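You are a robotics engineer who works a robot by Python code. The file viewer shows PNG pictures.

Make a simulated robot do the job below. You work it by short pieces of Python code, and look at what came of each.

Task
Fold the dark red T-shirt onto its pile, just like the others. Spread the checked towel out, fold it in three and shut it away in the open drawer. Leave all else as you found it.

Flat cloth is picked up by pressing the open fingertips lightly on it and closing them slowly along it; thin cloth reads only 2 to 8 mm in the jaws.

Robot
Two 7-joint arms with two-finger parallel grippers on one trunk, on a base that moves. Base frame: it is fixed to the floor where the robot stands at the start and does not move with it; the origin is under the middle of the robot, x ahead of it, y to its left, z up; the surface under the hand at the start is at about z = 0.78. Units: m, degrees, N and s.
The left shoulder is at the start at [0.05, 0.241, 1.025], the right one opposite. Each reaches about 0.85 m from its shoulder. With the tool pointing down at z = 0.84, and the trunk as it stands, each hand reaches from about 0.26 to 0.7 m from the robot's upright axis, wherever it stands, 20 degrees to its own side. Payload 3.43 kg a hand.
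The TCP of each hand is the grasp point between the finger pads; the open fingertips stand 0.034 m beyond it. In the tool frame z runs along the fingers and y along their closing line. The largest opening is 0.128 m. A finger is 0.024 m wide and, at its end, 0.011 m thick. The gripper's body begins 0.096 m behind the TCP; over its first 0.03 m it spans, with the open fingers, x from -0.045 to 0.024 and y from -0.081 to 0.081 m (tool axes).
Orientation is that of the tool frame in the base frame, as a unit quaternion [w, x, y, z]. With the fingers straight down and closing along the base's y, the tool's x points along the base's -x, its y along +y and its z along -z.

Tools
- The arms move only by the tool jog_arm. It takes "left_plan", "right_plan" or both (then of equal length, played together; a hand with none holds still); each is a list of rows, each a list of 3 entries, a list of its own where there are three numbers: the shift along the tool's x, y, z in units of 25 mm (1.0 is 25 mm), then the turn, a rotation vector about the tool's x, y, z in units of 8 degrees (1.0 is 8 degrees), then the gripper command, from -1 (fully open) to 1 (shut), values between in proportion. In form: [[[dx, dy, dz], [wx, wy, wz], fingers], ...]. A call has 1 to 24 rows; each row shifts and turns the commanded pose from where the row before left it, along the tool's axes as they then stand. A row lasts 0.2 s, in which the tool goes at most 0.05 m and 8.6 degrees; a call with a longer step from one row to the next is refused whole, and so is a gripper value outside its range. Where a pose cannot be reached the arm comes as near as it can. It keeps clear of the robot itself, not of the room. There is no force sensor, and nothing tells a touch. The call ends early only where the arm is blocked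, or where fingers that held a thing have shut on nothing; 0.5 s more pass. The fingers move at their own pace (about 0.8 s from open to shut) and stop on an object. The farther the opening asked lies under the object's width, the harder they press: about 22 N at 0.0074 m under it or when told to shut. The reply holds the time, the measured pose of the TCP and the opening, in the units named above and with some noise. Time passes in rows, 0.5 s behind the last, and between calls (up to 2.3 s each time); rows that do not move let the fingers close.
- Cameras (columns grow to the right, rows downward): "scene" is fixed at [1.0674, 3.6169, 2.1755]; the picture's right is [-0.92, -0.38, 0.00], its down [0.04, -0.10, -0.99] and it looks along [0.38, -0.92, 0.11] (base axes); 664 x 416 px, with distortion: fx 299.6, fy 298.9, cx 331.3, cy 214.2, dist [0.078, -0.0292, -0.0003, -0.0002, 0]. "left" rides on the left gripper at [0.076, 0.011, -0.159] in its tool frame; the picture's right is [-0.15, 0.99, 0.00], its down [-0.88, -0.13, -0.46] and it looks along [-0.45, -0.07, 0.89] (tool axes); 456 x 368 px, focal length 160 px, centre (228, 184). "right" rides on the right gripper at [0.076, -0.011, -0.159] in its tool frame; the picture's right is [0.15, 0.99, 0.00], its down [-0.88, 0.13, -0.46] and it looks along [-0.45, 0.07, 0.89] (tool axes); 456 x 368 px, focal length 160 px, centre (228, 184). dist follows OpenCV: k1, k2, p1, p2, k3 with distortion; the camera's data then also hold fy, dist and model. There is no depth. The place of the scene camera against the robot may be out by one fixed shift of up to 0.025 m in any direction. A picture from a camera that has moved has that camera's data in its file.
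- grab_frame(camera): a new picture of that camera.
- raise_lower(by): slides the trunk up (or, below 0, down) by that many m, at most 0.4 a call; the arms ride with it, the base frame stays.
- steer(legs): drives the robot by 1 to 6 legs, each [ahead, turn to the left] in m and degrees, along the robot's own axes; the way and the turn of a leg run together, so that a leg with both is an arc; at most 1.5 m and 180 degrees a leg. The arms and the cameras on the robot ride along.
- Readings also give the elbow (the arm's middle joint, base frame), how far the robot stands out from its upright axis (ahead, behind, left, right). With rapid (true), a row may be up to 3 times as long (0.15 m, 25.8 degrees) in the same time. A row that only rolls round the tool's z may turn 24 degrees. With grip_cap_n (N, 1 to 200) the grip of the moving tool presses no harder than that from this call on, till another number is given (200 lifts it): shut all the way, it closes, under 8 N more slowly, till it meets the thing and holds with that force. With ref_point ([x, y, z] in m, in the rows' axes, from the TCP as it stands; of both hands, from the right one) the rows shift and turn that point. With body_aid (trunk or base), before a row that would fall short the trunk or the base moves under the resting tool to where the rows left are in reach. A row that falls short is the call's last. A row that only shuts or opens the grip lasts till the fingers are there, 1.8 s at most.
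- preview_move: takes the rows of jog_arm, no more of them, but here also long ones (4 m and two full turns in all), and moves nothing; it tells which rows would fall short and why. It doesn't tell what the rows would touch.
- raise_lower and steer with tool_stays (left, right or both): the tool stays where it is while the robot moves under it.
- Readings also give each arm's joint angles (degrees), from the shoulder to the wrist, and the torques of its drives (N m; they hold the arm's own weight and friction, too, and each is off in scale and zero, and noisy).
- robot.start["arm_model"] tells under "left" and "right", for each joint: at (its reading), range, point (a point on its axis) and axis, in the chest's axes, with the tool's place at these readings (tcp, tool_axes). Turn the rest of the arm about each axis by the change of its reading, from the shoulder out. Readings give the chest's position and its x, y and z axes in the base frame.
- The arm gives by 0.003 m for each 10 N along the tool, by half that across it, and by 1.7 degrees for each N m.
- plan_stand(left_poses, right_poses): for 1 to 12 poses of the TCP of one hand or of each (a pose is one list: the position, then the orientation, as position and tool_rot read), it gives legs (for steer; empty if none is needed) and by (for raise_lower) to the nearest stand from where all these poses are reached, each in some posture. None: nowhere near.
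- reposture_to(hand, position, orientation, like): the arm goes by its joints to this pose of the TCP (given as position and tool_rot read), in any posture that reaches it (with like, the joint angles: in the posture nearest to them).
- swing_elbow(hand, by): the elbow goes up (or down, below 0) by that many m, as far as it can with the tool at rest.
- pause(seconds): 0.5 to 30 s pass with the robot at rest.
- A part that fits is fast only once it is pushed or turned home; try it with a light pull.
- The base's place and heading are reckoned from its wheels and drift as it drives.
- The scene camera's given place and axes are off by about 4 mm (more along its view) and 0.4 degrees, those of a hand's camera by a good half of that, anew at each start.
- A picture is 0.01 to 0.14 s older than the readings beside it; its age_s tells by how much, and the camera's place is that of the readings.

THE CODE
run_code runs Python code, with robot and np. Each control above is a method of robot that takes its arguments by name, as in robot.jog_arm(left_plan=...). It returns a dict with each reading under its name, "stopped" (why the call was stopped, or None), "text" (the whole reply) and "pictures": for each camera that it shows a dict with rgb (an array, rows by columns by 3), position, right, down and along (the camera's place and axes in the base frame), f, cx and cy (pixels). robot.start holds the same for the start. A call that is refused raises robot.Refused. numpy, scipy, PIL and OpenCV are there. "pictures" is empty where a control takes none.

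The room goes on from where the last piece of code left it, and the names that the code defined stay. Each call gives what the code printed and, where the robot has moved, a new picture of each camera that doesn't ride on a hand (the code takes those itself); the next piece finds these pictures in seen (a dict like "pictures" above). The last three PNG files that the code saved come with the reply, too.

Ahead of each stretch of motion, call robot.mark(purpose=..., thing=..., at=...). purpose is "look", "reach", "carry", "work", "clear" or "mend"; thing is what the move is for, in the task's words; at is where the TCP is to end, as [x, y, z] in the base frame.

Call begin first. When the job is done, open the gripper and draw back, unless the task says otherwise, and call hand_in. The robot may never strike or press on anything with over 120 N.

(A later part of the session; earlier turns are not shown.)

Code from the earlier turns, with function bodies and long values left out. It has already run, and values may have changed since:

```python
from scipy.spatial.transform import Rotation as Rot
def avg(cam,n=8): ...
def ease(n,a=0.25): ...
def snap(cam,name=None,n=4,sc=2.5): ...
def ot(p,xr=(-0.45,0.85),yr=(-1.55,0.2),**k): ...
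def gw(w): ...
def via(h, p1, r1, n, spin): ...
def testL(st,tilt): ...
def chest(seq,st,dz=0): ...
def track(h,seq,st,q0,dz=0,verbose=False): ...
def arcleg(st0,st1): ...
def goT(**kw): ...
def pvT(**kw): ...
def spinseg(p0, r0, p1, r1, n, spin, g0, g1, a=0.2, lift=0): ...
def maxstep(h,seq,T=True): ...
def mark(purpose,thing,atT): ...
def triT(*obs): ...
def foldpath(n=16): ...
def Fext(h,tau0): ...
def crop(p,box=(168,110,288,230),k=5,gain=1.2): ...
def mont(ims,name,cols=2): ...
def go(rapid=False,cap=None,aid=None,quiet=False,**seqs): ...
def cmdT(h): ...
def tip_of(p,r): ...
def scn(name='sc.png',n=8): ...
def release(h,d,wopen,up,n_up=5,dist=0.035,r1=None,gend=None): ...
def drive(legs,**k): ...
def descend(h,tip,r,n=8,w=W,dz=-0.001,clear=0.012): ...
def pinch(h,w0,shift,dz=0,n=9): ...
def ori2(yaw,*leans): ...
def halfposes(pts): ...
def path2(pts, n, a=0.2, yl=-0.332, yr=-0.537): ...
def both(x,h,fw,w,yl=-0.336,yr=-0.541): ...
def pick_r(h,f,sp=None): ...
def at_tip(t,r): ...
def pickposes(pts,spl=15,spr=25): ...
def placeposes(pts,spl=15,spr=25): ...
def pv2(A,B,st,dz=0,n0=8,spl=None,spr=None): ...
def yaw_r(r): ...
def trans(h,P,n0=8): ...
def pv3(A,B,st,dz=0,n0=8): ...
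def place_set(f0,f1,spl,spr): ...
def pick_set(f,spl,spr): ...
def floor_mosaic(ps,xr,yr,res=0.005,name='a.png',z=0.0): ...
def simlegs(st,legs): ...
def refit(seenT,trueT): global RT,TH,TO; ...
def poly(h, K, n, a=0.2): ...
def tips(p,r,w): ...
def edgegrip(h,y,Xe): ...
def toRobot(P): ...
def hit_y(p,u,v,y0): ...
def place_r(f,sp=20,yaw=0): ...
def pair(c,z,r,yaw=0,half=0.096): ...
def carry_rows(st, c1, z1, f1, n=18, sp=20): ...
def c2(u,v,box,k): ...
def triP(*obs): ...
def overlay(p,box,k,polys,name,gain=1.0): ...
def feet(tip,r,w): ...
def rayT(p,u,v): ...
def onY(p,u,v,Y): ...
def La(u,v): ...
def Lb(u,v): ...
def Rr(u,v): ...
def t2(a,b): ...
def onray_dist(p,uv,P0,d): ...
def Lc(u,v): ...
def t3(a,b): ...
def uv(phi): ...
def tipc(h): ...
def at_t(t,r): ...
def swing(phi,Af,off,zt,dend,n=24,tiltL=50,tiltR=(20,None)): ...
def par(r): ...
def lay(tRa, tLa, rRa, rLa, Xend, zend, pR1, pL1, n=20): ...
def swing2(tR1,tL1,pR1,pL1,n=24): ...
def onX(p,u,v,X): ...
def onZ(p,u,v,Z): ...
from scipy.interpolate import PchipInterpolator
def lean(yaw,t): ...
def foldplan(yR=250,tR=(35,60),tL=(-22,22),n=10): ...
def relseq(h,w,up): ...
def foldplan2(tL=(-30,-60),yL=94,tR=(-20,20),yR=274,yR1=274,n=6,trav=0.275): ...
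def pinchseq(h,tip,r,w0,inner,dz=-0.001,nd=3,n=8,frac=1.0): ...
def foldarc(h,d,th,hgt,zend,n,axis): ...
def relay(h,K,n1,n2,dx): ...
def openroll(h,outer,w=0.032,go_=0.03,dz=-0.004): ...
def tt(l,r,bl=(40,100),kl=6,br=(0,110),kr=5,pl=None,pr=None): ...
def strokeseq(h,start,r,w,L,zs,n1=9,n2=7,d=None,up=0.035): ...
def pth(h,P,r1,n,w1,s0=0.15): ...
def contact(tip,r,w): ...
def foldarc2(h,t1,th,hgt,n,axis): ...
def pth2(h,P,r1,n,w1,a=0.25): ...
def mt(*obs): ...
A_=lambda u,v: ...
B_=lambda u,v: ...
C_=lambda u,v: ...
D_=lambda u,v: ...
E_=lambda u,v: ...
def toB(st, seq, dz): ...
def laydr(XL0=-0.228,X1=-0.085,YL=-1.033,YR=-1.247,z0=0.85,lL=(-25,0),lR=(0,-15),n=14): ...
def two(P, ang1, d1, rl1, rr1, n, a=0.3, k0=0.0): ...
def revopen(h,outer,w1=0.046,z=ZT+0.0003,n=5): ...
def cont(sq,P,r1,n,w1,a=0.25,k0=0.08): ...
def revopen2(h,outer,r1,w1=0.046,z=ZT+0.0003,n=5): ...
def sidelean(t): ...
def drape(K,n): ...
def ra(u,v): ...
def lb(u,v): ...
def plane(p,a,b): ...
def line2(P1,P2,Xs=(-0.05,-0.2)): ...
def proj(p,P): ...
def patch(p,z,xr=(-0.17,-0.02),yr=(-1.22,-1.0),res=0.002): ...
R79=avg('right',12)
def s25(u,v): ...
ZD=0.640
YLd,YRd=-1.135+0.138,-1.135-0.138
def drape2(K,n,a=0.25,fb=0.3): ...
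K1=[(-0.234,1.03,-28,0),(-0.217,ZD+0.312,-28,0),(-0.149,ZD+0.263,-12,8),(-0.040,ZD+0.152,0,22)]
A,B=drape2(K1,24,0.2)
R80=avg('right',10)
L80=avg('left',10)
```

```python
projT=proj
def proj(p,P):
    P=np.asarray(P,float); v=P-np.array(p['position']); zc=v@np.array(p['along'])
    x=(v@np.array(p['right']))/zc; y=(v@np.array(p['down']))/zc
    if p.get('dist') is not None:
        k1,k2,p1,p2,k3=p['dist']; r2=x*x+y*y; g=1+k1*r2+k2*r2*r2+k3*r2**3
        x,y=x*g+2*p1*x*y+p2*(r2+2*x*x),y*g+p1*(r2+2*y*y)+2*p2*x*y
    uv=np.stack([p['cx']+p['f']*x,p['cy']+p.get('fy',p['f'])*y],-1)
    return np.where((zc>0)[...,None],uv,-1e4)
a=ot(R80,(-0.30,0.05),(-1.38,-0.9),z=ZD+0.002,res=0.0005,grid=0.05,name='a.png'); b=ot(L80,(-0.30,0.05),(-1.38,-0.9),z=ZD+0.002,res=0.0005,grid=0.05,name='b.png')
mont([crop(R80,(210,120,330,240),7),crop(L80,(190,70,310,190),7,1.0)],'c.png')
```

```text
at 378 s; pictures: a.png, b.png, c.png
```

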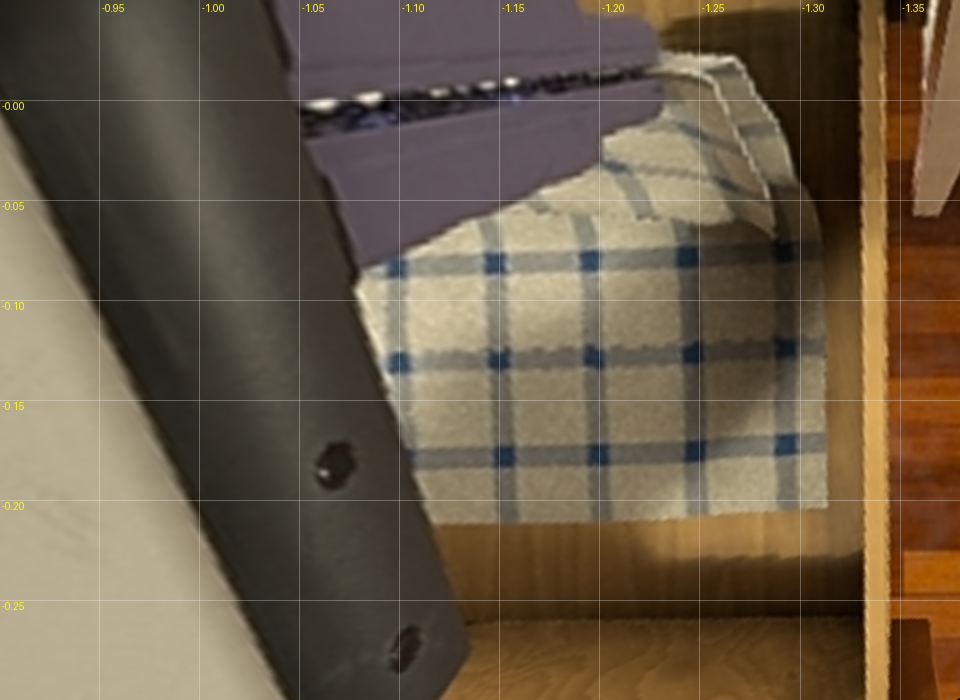

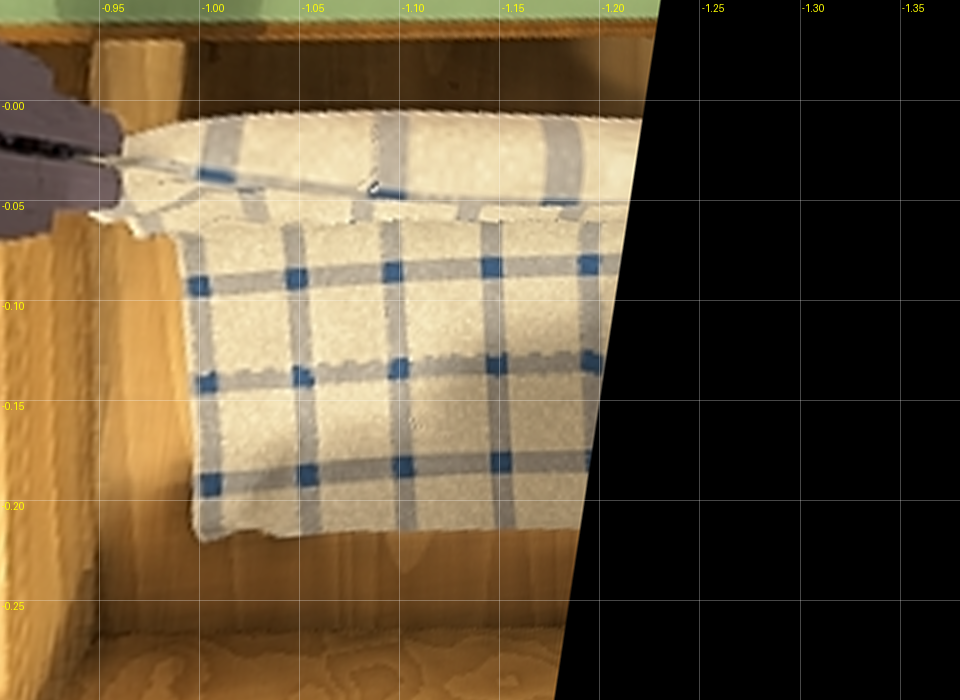

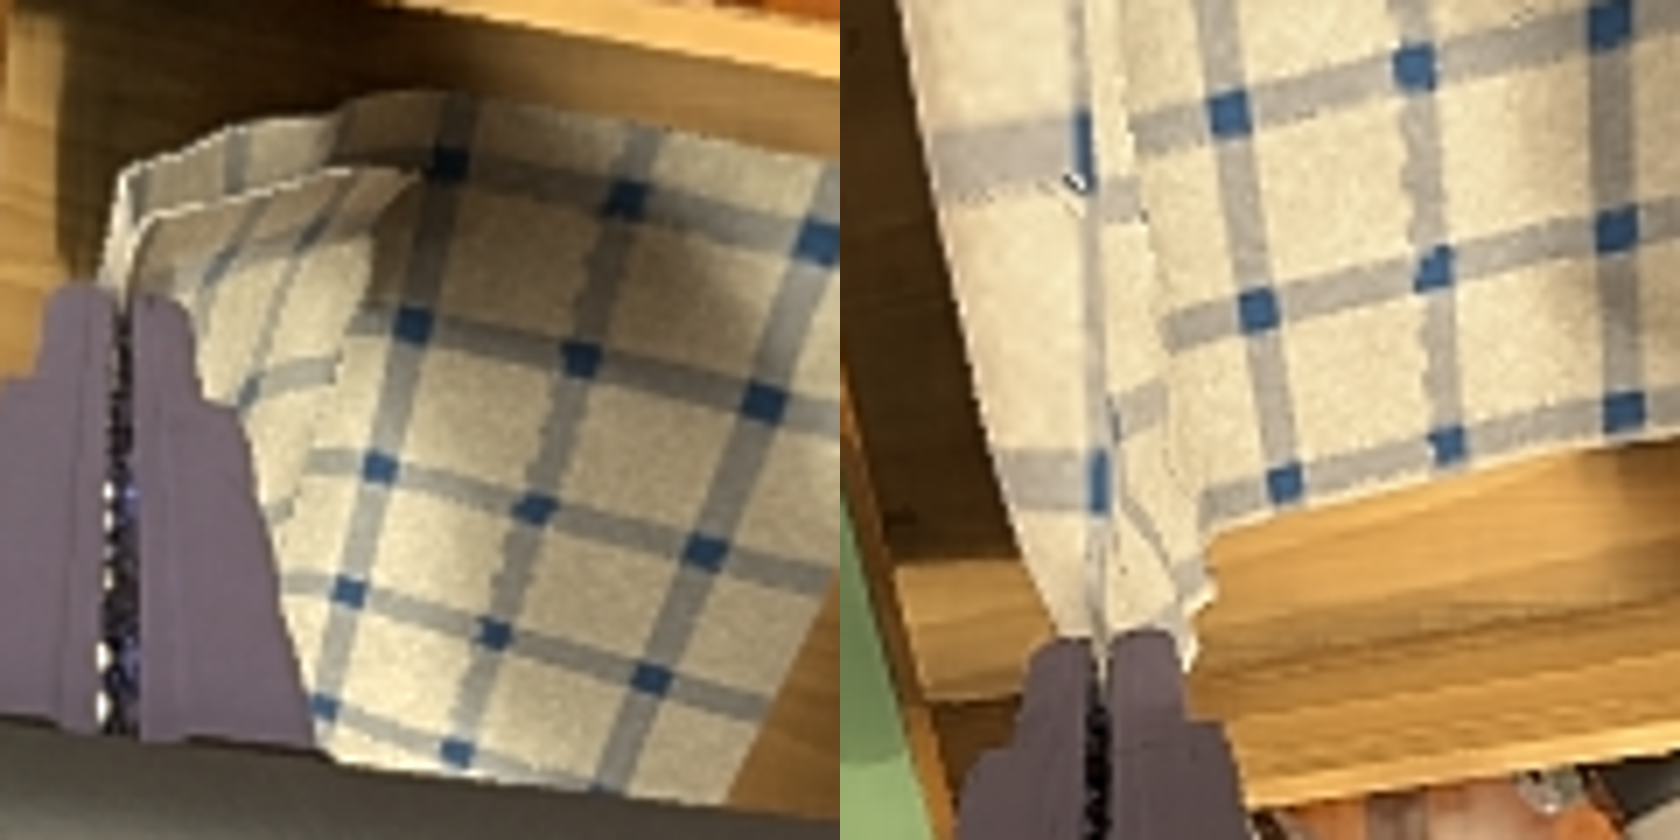

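```python
def line2Y(P1,P2,Ys=(-1.0,-1.2)):
    return np.round([np.linalg.solve(np.array([P1[0],P2[0],[0,1,0]]),[P1[1],P2[1],Y]) for Y in Ys],4)
crop(L80,(330,0,456,200),5,1.1).save('a.png'); crop(R80,(340,110,456,290),6,1.2).save('b.png'); crop(R79,(220,90,270,190),10,1.2).save('c.png')
```

```text
at 378 s; pictures: a.png, b.png, c.png
```

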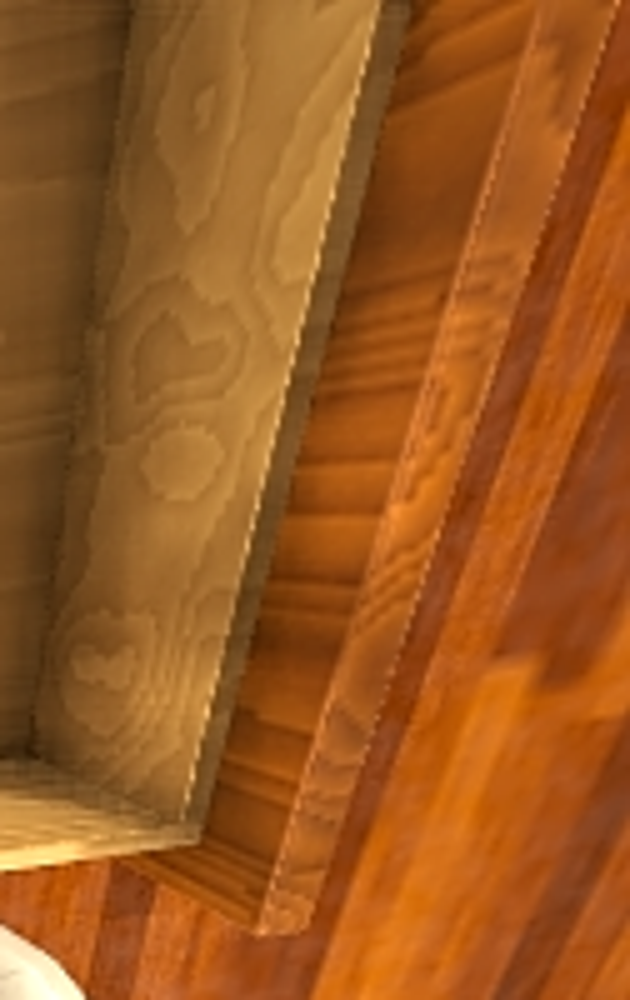

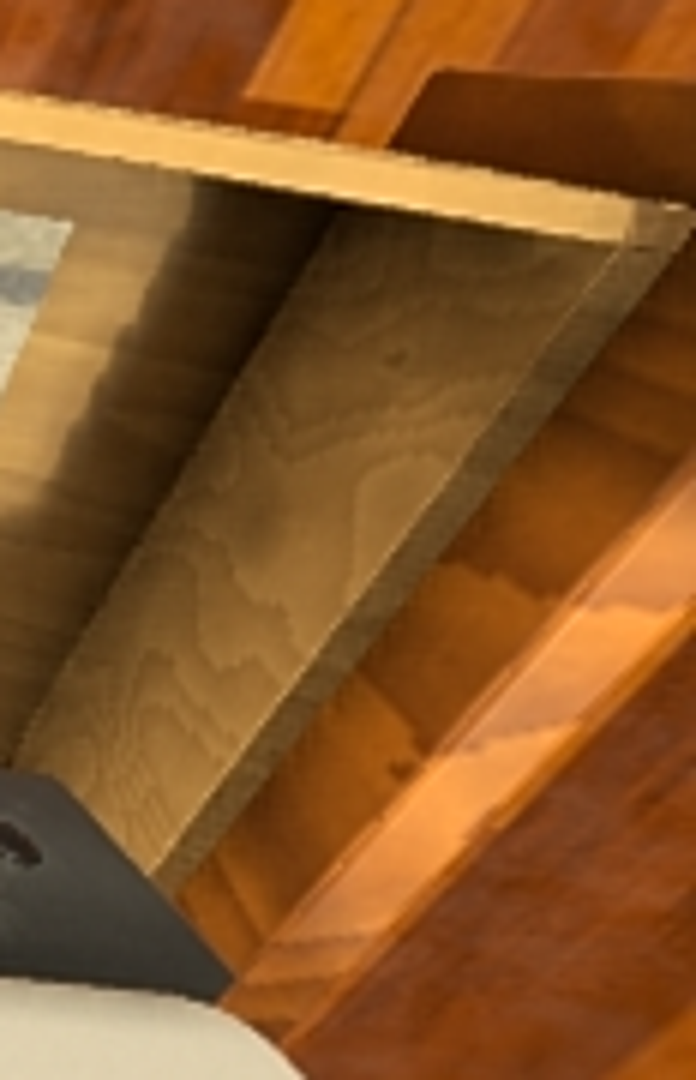

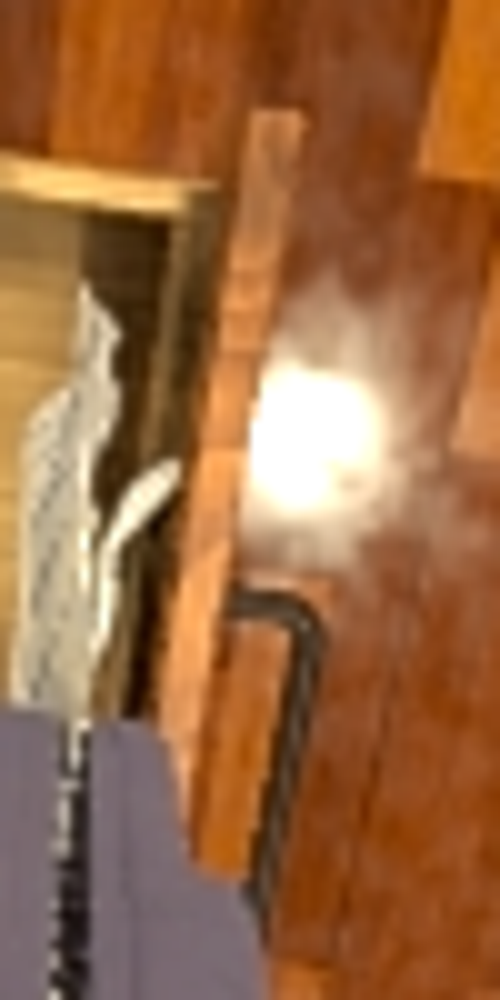

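```python
def cc(box,k): return lambda u,v:((u+0.5)/k-0.5+box[0],(v+0.5)/k-0.5+box[1])
la=cc((330,0),5); rb=cc((340,110),6); rc=cc((220,90),10)
print('panel top inner',line2Y(plane(L80,la(538,5),la(258,930)),plane(R79,rc(252,112),rc(162,700))),line2Y(plane(R80,rb(692,455),rb(228,990)),plane(R79,rc(252,112),rc(162,700))))
print('panel top outer',line2Y(plane(L80,la(620,5),la(308,930)),plane(R79,rc(303,115),rc(228,600))))
print('wall top inner',line2Y(plane(L80,la(380,5),la(183,820)),plane(R79,rc(180,215),rc(140,455))))
print('corner',onZ(L80,*la(258,932),0.755),onZ(L80,*la(308,930),0.755))
K2=[(-0.040,ZD+0.152,0,22),(-0.068,ZD+0.131,1,21),(-0.102,ZD+0.114,3,18),(-0.155,ZD+0.060,5,11),(-0.196,ZD+0.013,5,5)]
def drape3(K,n,dL,dR,a=0.25):
    A,B=drape2(K,n,a); e=ease(n,a); k=np.clip(e/0.5,0,1)
    return [(p+np.array([dL[0]*x,dL[1]*y,0]),r,g) for (p,r,g),x,y in zip(A,e,k)],[(p+np.array([dR[0]*x,dR[1]*y,0]),r,g) for (p,r,g),x,y in zip(B,e,k)]
A,B=drape3(K2,18,(-0.006,-0.011),(0.005,-0.011))
print(pvT(left=A,right=B)); print(np.round([np.r_[tip_of(*a[:2]),tip_of(*b[:2])] for a,b in zip(A,B)],3))
```

```text
panel top inner [[-0.2738 -1.      0.7584]
 [-0.2715 -1.2     0.7573]] [[-0.2743 -1.      0.7523]
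 [-0.2721 -1.2     0.7517]]
panel top outer [[-0.2919 -1.      0.7561]
 [-0.2867 -1.2     0.7584]]
wall top inner [[-0.2492 -1.      0.75  ]
 [-0.2535 -1.2     0.7418]]
corner [-0.2786 -0.9182  0.755 ] [-0.2943 -0.9166  0.755 ]
every row is in reach
[[-0.043 -0.997  0.789 -0.043 -1.273  0.789]
 [-0.049 -0.998  0.785 -0.048 -1.274  0.785]
 [-0.057 -0.999  0.779 -0.056 -1.275  0.779]
 [-0.068 -1.001  0.772 -0.066 -1.277  0.772]
 [-0.081 -1.002  0.765 -0.079 -1.278  0.765]
 [-0.095 -1.004  0.759 -0.092 -1.28   0.759]
 [-0.107 -1.005  0.752 -0.103 -1.281  0.752]
 [-0.118 -1.007  0.743 -0.114 -1.283  0.743]
 [-0.129 -1.008  0.733 -0.124 -1.284  0.733]
 [-0.139 -1.008  0.722 -0.133 -1.284  0.722]
 [-0.149 -1.008  0.711 -0.142 -1.284  0.711]
 [-0.159 -1.008  0.7   -0.151 -1.284  0.7  ]
 [-0.169 -1.008  0.69  -0.161 -1.284  0.69 ]
 [-0.179 -1.008  0.679 -0.17  -1.284  0.679]
 [-0.188 -1.008  0.669 -0.178 -1.284  0.669]
 [-0.195 -1.008  0.661 -0.184 -1.284  0.661]
 [-0.2   -1.008  0.656 -0.189 -1.284  0.656]
 [-0.202 -1.008  0.653 -0.191 -1.284  0.653]]
at 378 s; pictures: scene
```

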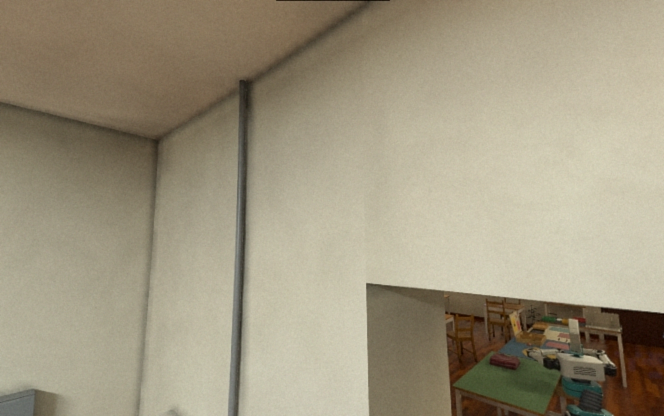

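```python
mark('work','checked towel',B[-1][0])
A2,B2=A,B
goT(left=A2[:8],right=B2[:8])
R81=avg('right',8); L81=avg('left',8)
crop(R81,(190,90,380,240),6).save('a.png'); crop(L81,(150,0,340,190),5,1.0).save('b.png')
ot(R81,(-0.30,0.05),(-1.38,-0.9),z=ZD+0.003,res=0.0005,grid=0.05,name='c.png')
```

```text
left err mm [-0.1  0.5 -0.7] deg 0.2 w 0.0021 q [84.0, 0.3, -88.8, 89.1, -97.7, 94.1, 63.0]
right err mm [ 0.8 -0.6 -0. ] deg 0.3 w 0.0021 q [97.4, 23.8, -116.5, 52.7, -58.2, 63.5, 46.3]
  T left [-0.1209 -1.0061  0.7761] tau [13.85, -0.82, 5.69, 0.92, -0.18, 0.12, 0.1] elbow [ 0.1233 -0.8521  1.008 ]
  T right [-0.1223 -1.2828  0.7755] tau [18.0, -0.7, 4.03, -2.65, 0.24, -0.24, 0.0] elbow [-0.4027 -1.0811  1.069 ]
at 381 s; pictures: scene, a.png, b.png, c.png
```

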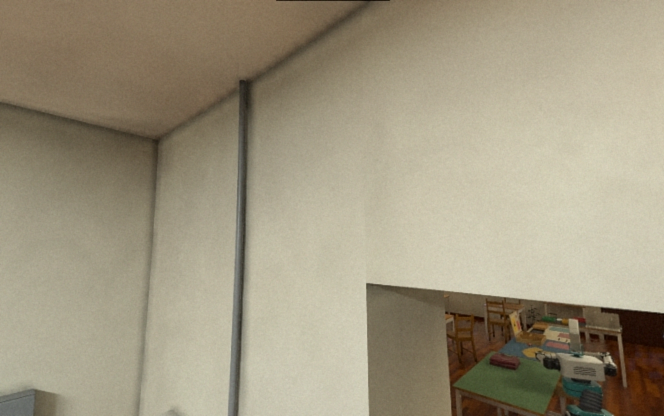

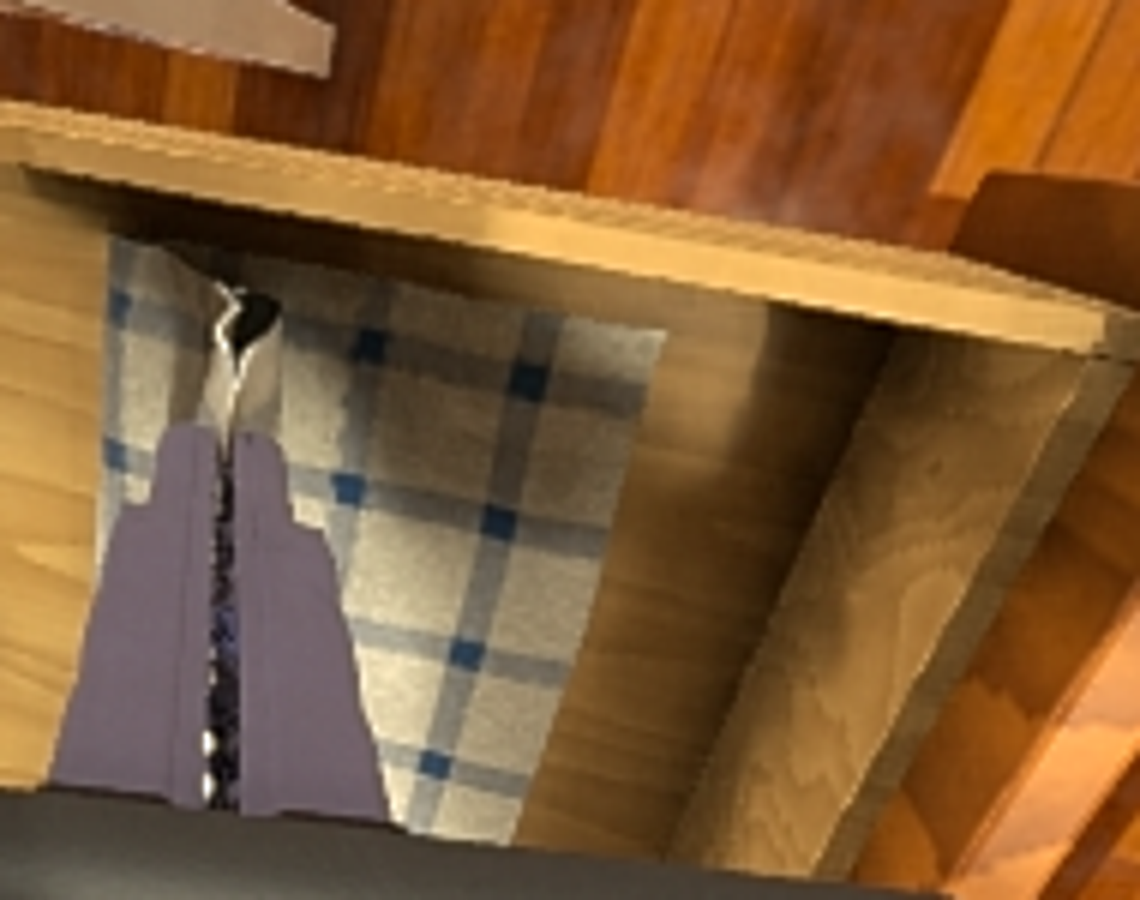

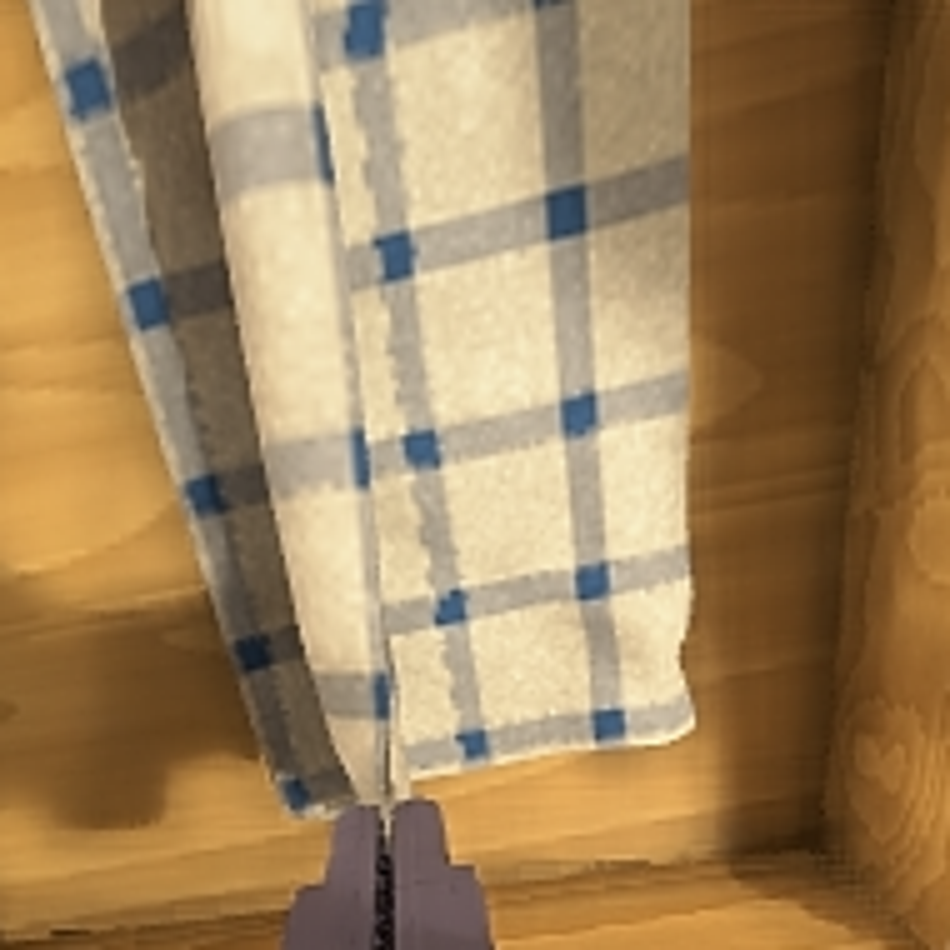

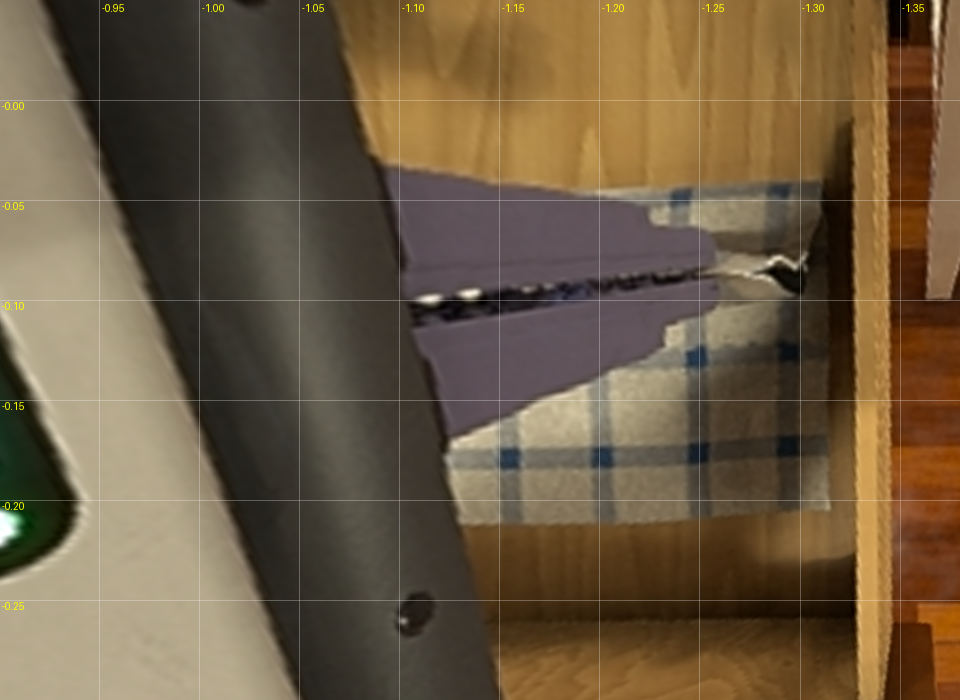

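```python
goT(left=A2[8:],right=B2[8:])
R82=avg('right',8); L82=avg('left',8)
mont([crop(R82,(110,40,340,230),4),crop(L82,(70,0,300,190),4,1.0)],'a.png')
ot(L82,(-0.30,0.05),(-1.38,-0.9),z=ZD+0.004,res=0.0005,grid=0.05,name='b.png')
ot(R82,(-0.30,0.05),(-1.38,-0.9),z=ZD+0.004,res=0.0005,grid=0.05,name='c.png')
```

```text
left err mm [-0.8  0.4 -0.9] deg 0.1 w 0.0021 q [75.3, -15.9, -97.5, 73.0, -104.6, 87.3, 65.3]
right err mm [ 0.7 -0.3 -0.4] deg 0.2 w 0.0021 q [91.3, 24.7, -122.5, 51.9, -64.2, 62.3, 46.0]
  T left [-0.2058 -1.0078  0.686 ] tau [12.11, -3.01, 4.96, 1.46, -0.05, 0.21, 0.08] elbow [ 0.0349 -0.8658  0.964 ]
  T right [-0.1932 -1.2841  0.6865] tau [16.93, 0.15, 3.38, -2.44, 0.07, -0.12, 0.01] elbow [-0.4074 -1.0827  1.036 ]
at 383 s; pictures: scene, a.png, b.png, c.png
```

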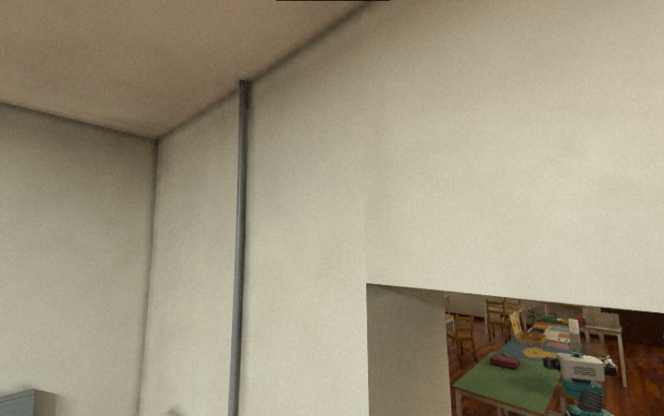

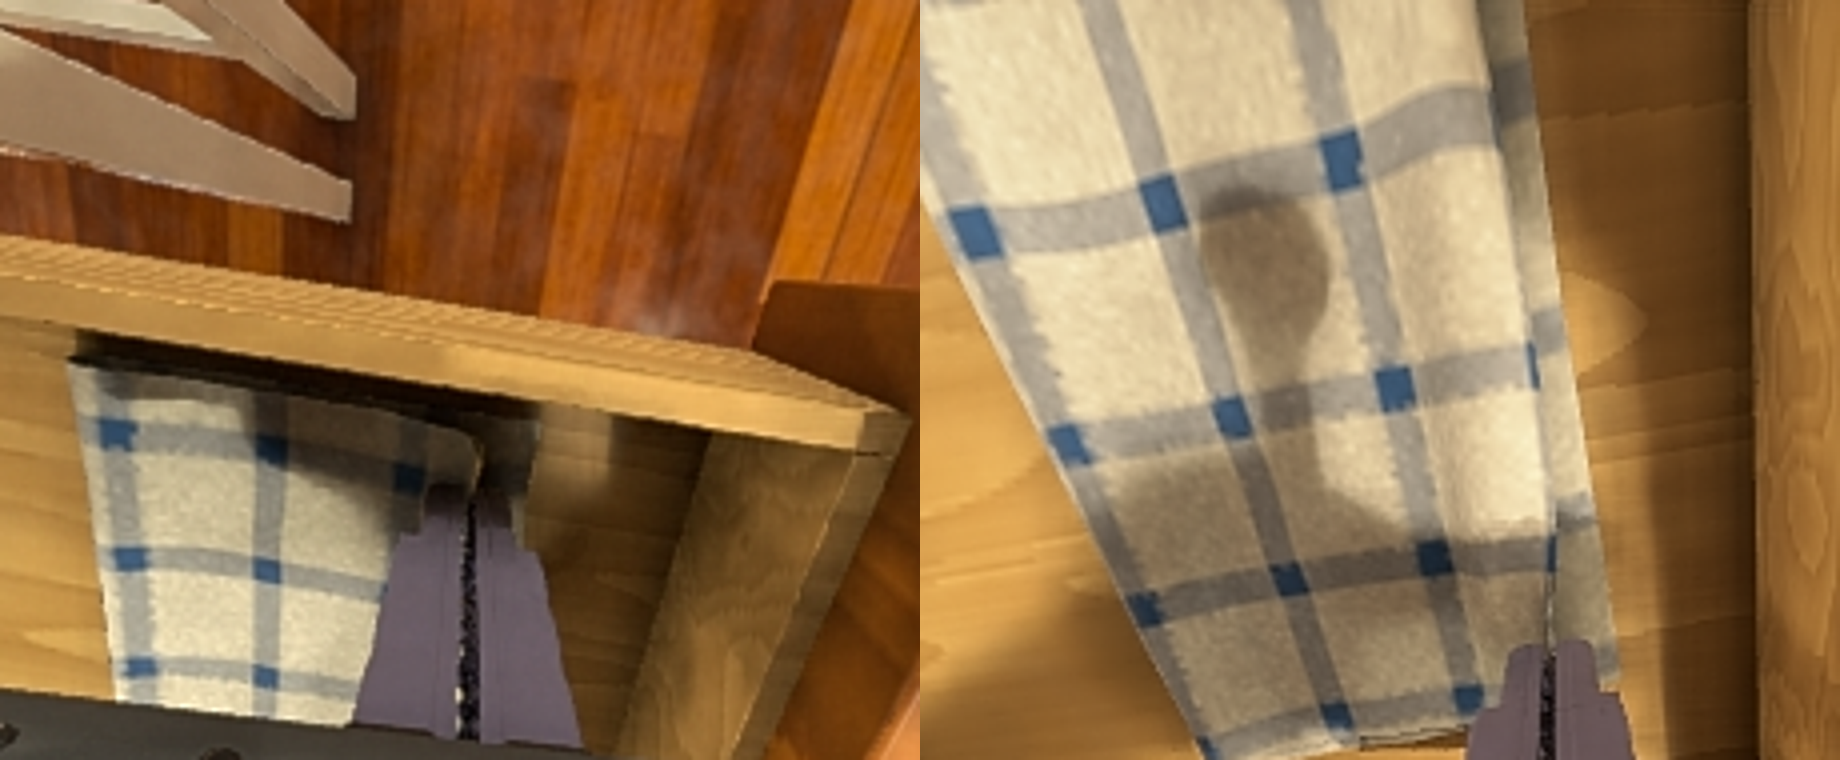

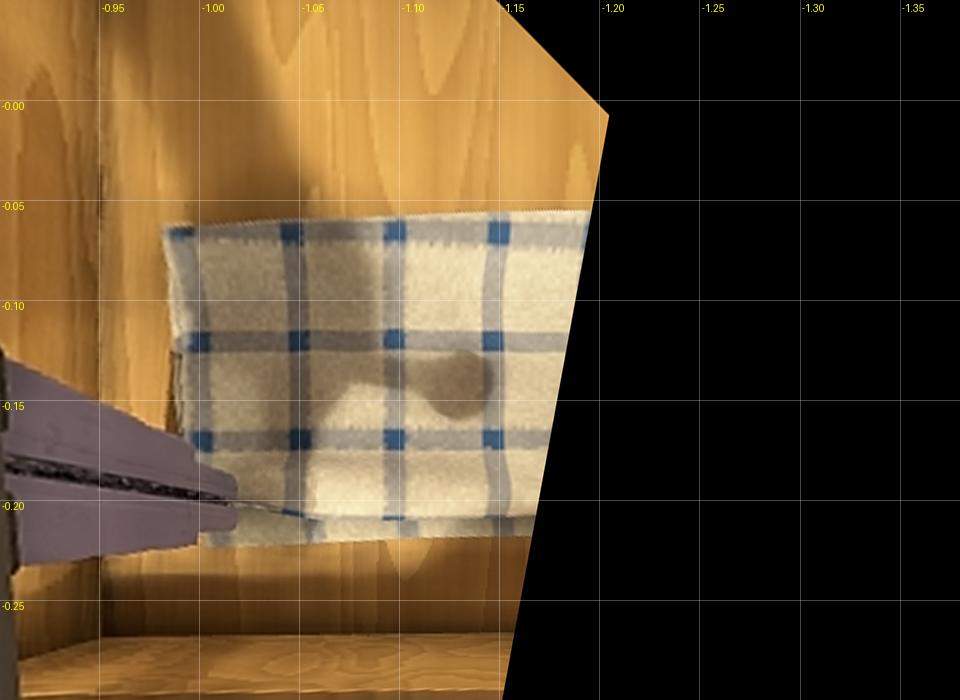

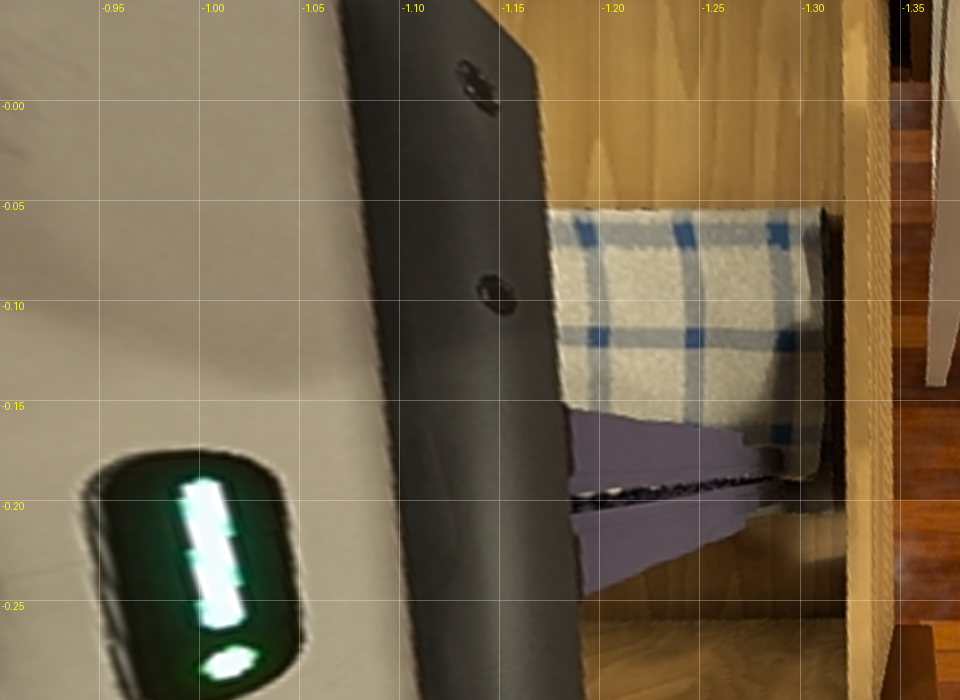

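```python
def rel(h):
    t=tipc(h); out=[]; g=gw(0.026)
    for dx,dz,l in [(-0.003,0,5),(-0.008,0,4),(-0.011,0.001,3),(-0.012,0.004,2),(-0.013,0.010,1),(-0.013,0.019,0.5),(-0.012,0.034,0.1),(-0.010,0.058,0.1),(-0.007,0.090,0.1),(-0.004,0.122,0.1),(-0.002,0.146,0.1),(-0.001,0.157,0.1)]:
        r=sidelean(l); out.append((at_t(t+[dx,0,dz],r),r,g))
    return out
A,B=rel('left'),rel('right'); t=pvT(left=A,right=B); print(t,gw(0.026))
if 'every' in t and 'short' not in t:
    mark('clear','checked towel',B[-1][0]); goT(left=A,right=B)
    R83=avg('right',8); L83=avg('left',8)
    mont([crop(R83,(110,40,340,230),4),crop(L83,(70,0,300,190),4,1.0)],'a.png')
    ot(L83,(-0.30,0.05),(-1.38,-0.9),z=ZD+0.004,res=0.0005,grid=0.05,name='b.png')
    ot(R83,(-0.30,0.05),(-1.38,-0.9),z=ZD+0.004,res=0.0005,grid=0.05,name='c.png')
```

```text
every row is in reach 0.59375
left err mm [-0.3  0.1 -0.3] deg 0.2 w 0.026 q [89.1, -12.0, -81.9, 80.3, -92.4, 98.4, 66.6]
right err mm [ 0.7 -0.8  0.1] deg 0.4 w 0.0262 q [107.6, 23.0, -122.5, 52.6, -61.1, 80.6, 48.2]
  T left [-0.2033 -1.008   0.8437] tau [12.39, -0.85, 5.54, 0.49, -0.18, 0.01, 0.12] elbow [ 0.0603 -0.8718  1.038 ]
  T right [-0.1912 -1.2845  0.8441] tau [16.54, -1.27, 3.36, -3.11, 0.06, -0.08, 0.0] elbow [-0.4025 -1.0726  1.118 ]
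at 386 s; pictures: scene, a.png, b.png, c.png
```

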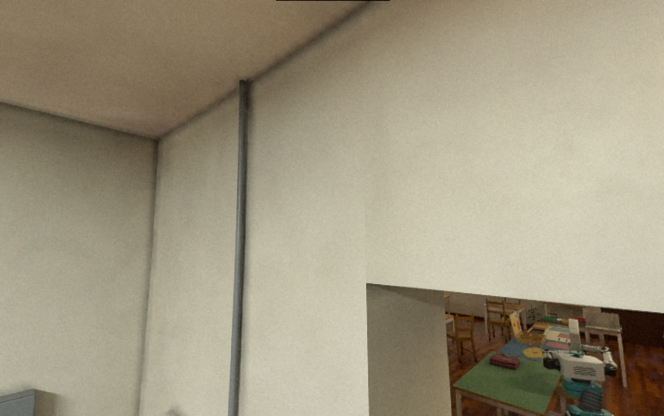

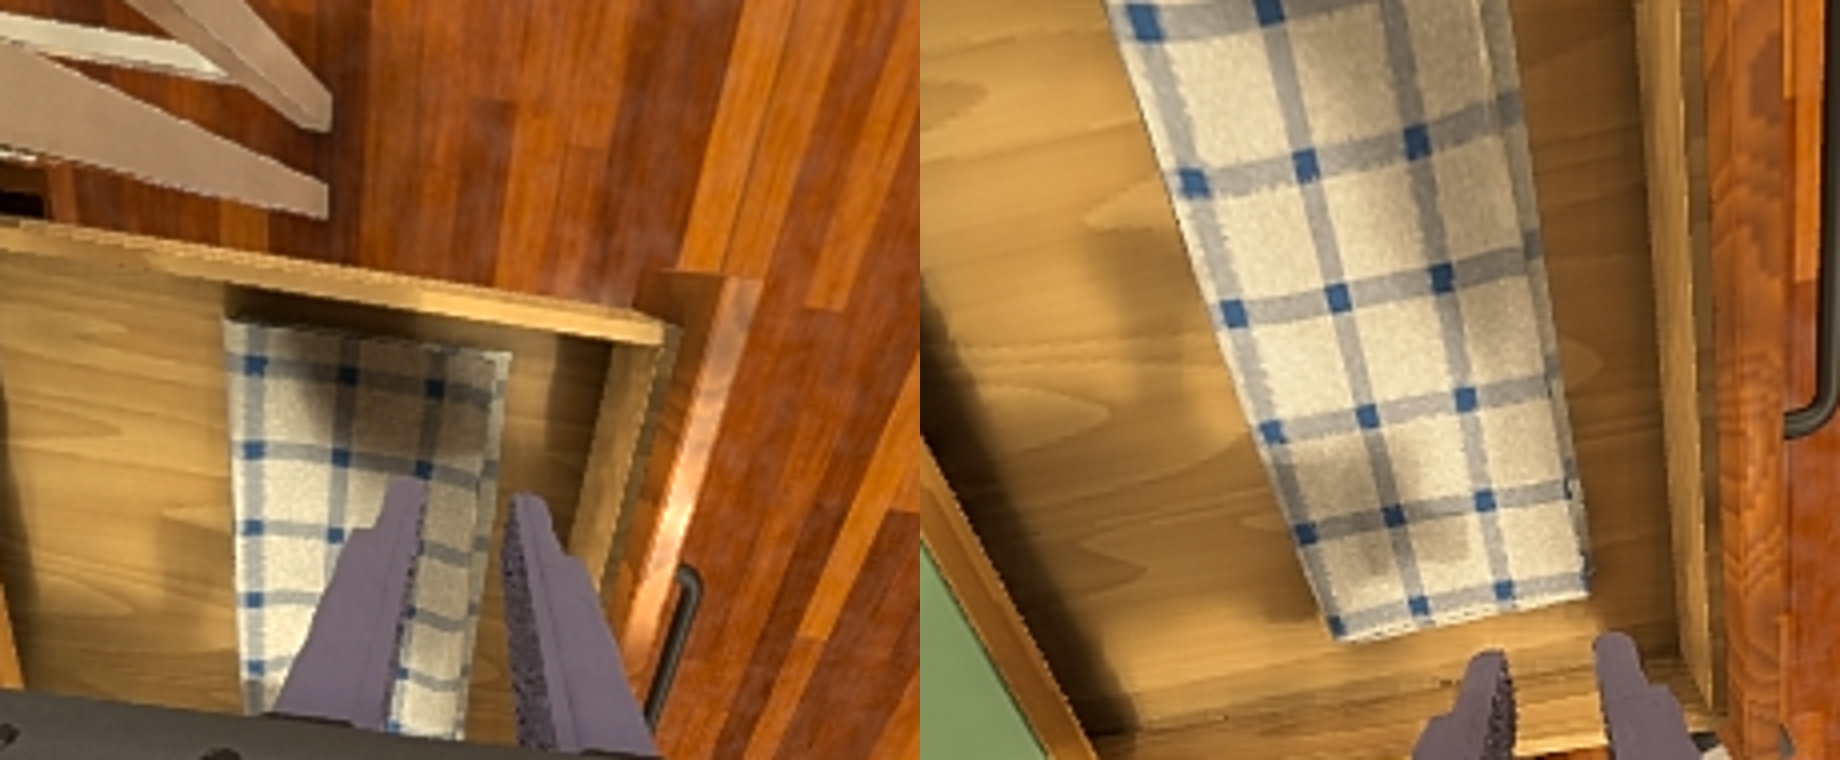

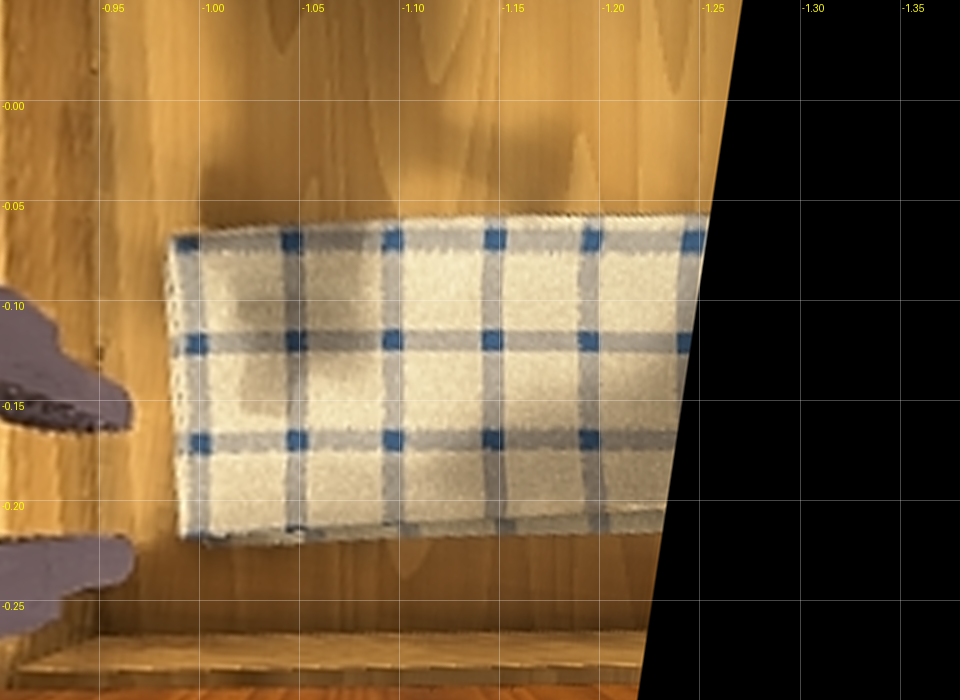

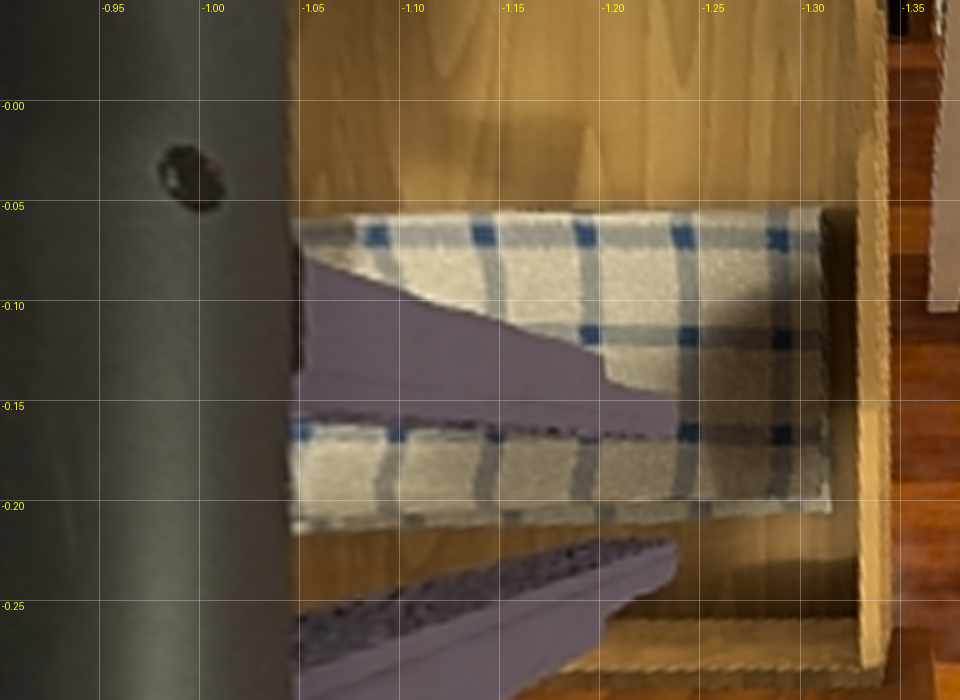

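```python
R83=avg('right',12); L83=avg('left',12)
mont([crop(R83,(40,40,180,260),4,1.5),crop(L83,(20,90,160,310),4,1.2),crop(R82,(0,30,140,250),4,1.5)],'a.png',3)
mont([crop(R83,(240,150,310,240),9,1.3),crop(L83,(255,0,325,125),7,1.1)],'b.png')
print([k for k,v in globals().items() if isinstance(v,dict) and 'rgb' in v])
```

```text
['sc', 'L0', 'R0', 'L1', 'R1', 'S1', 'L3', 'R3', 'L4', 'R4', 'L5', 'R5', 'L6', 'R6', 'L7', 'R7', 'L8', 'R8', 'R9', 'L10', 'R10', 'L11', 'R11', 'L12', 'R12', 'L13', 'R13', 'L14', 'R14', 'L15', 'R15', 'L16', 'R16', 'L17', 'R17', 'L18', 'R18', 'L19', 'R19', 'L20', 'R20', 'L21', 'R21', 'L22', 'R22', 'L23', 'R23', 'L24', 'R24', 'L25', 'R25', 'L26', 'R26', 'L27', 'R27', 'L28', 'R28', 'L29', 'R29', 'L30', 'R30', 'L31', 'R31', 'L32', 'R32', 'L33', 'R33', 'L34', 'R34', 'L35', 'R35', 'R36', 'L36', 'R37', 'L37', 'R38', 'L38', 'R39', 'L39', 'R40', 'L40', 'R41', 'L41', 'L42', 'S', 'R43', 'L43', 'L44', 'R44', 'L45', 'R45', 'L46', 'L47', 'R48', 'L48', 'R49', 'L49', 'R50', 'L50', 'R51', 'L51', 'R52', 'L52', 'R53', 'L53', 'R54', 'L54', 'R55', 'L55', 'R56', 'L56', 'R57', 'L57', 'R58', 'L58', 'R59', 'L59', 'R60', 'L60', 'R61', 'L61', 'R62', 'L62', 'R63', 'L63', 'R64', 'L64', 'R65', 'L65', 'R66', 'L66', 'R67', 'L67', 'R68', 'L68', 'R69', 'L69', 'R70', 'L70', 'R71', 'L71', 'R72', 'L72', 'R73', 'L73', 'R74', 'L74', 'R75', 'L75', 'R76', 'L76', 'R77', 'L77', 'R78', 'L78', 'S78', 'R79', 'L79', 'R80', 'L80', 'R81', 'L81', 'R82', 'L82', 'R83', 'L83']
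at 386 s; pictures: a.png, b.png
```

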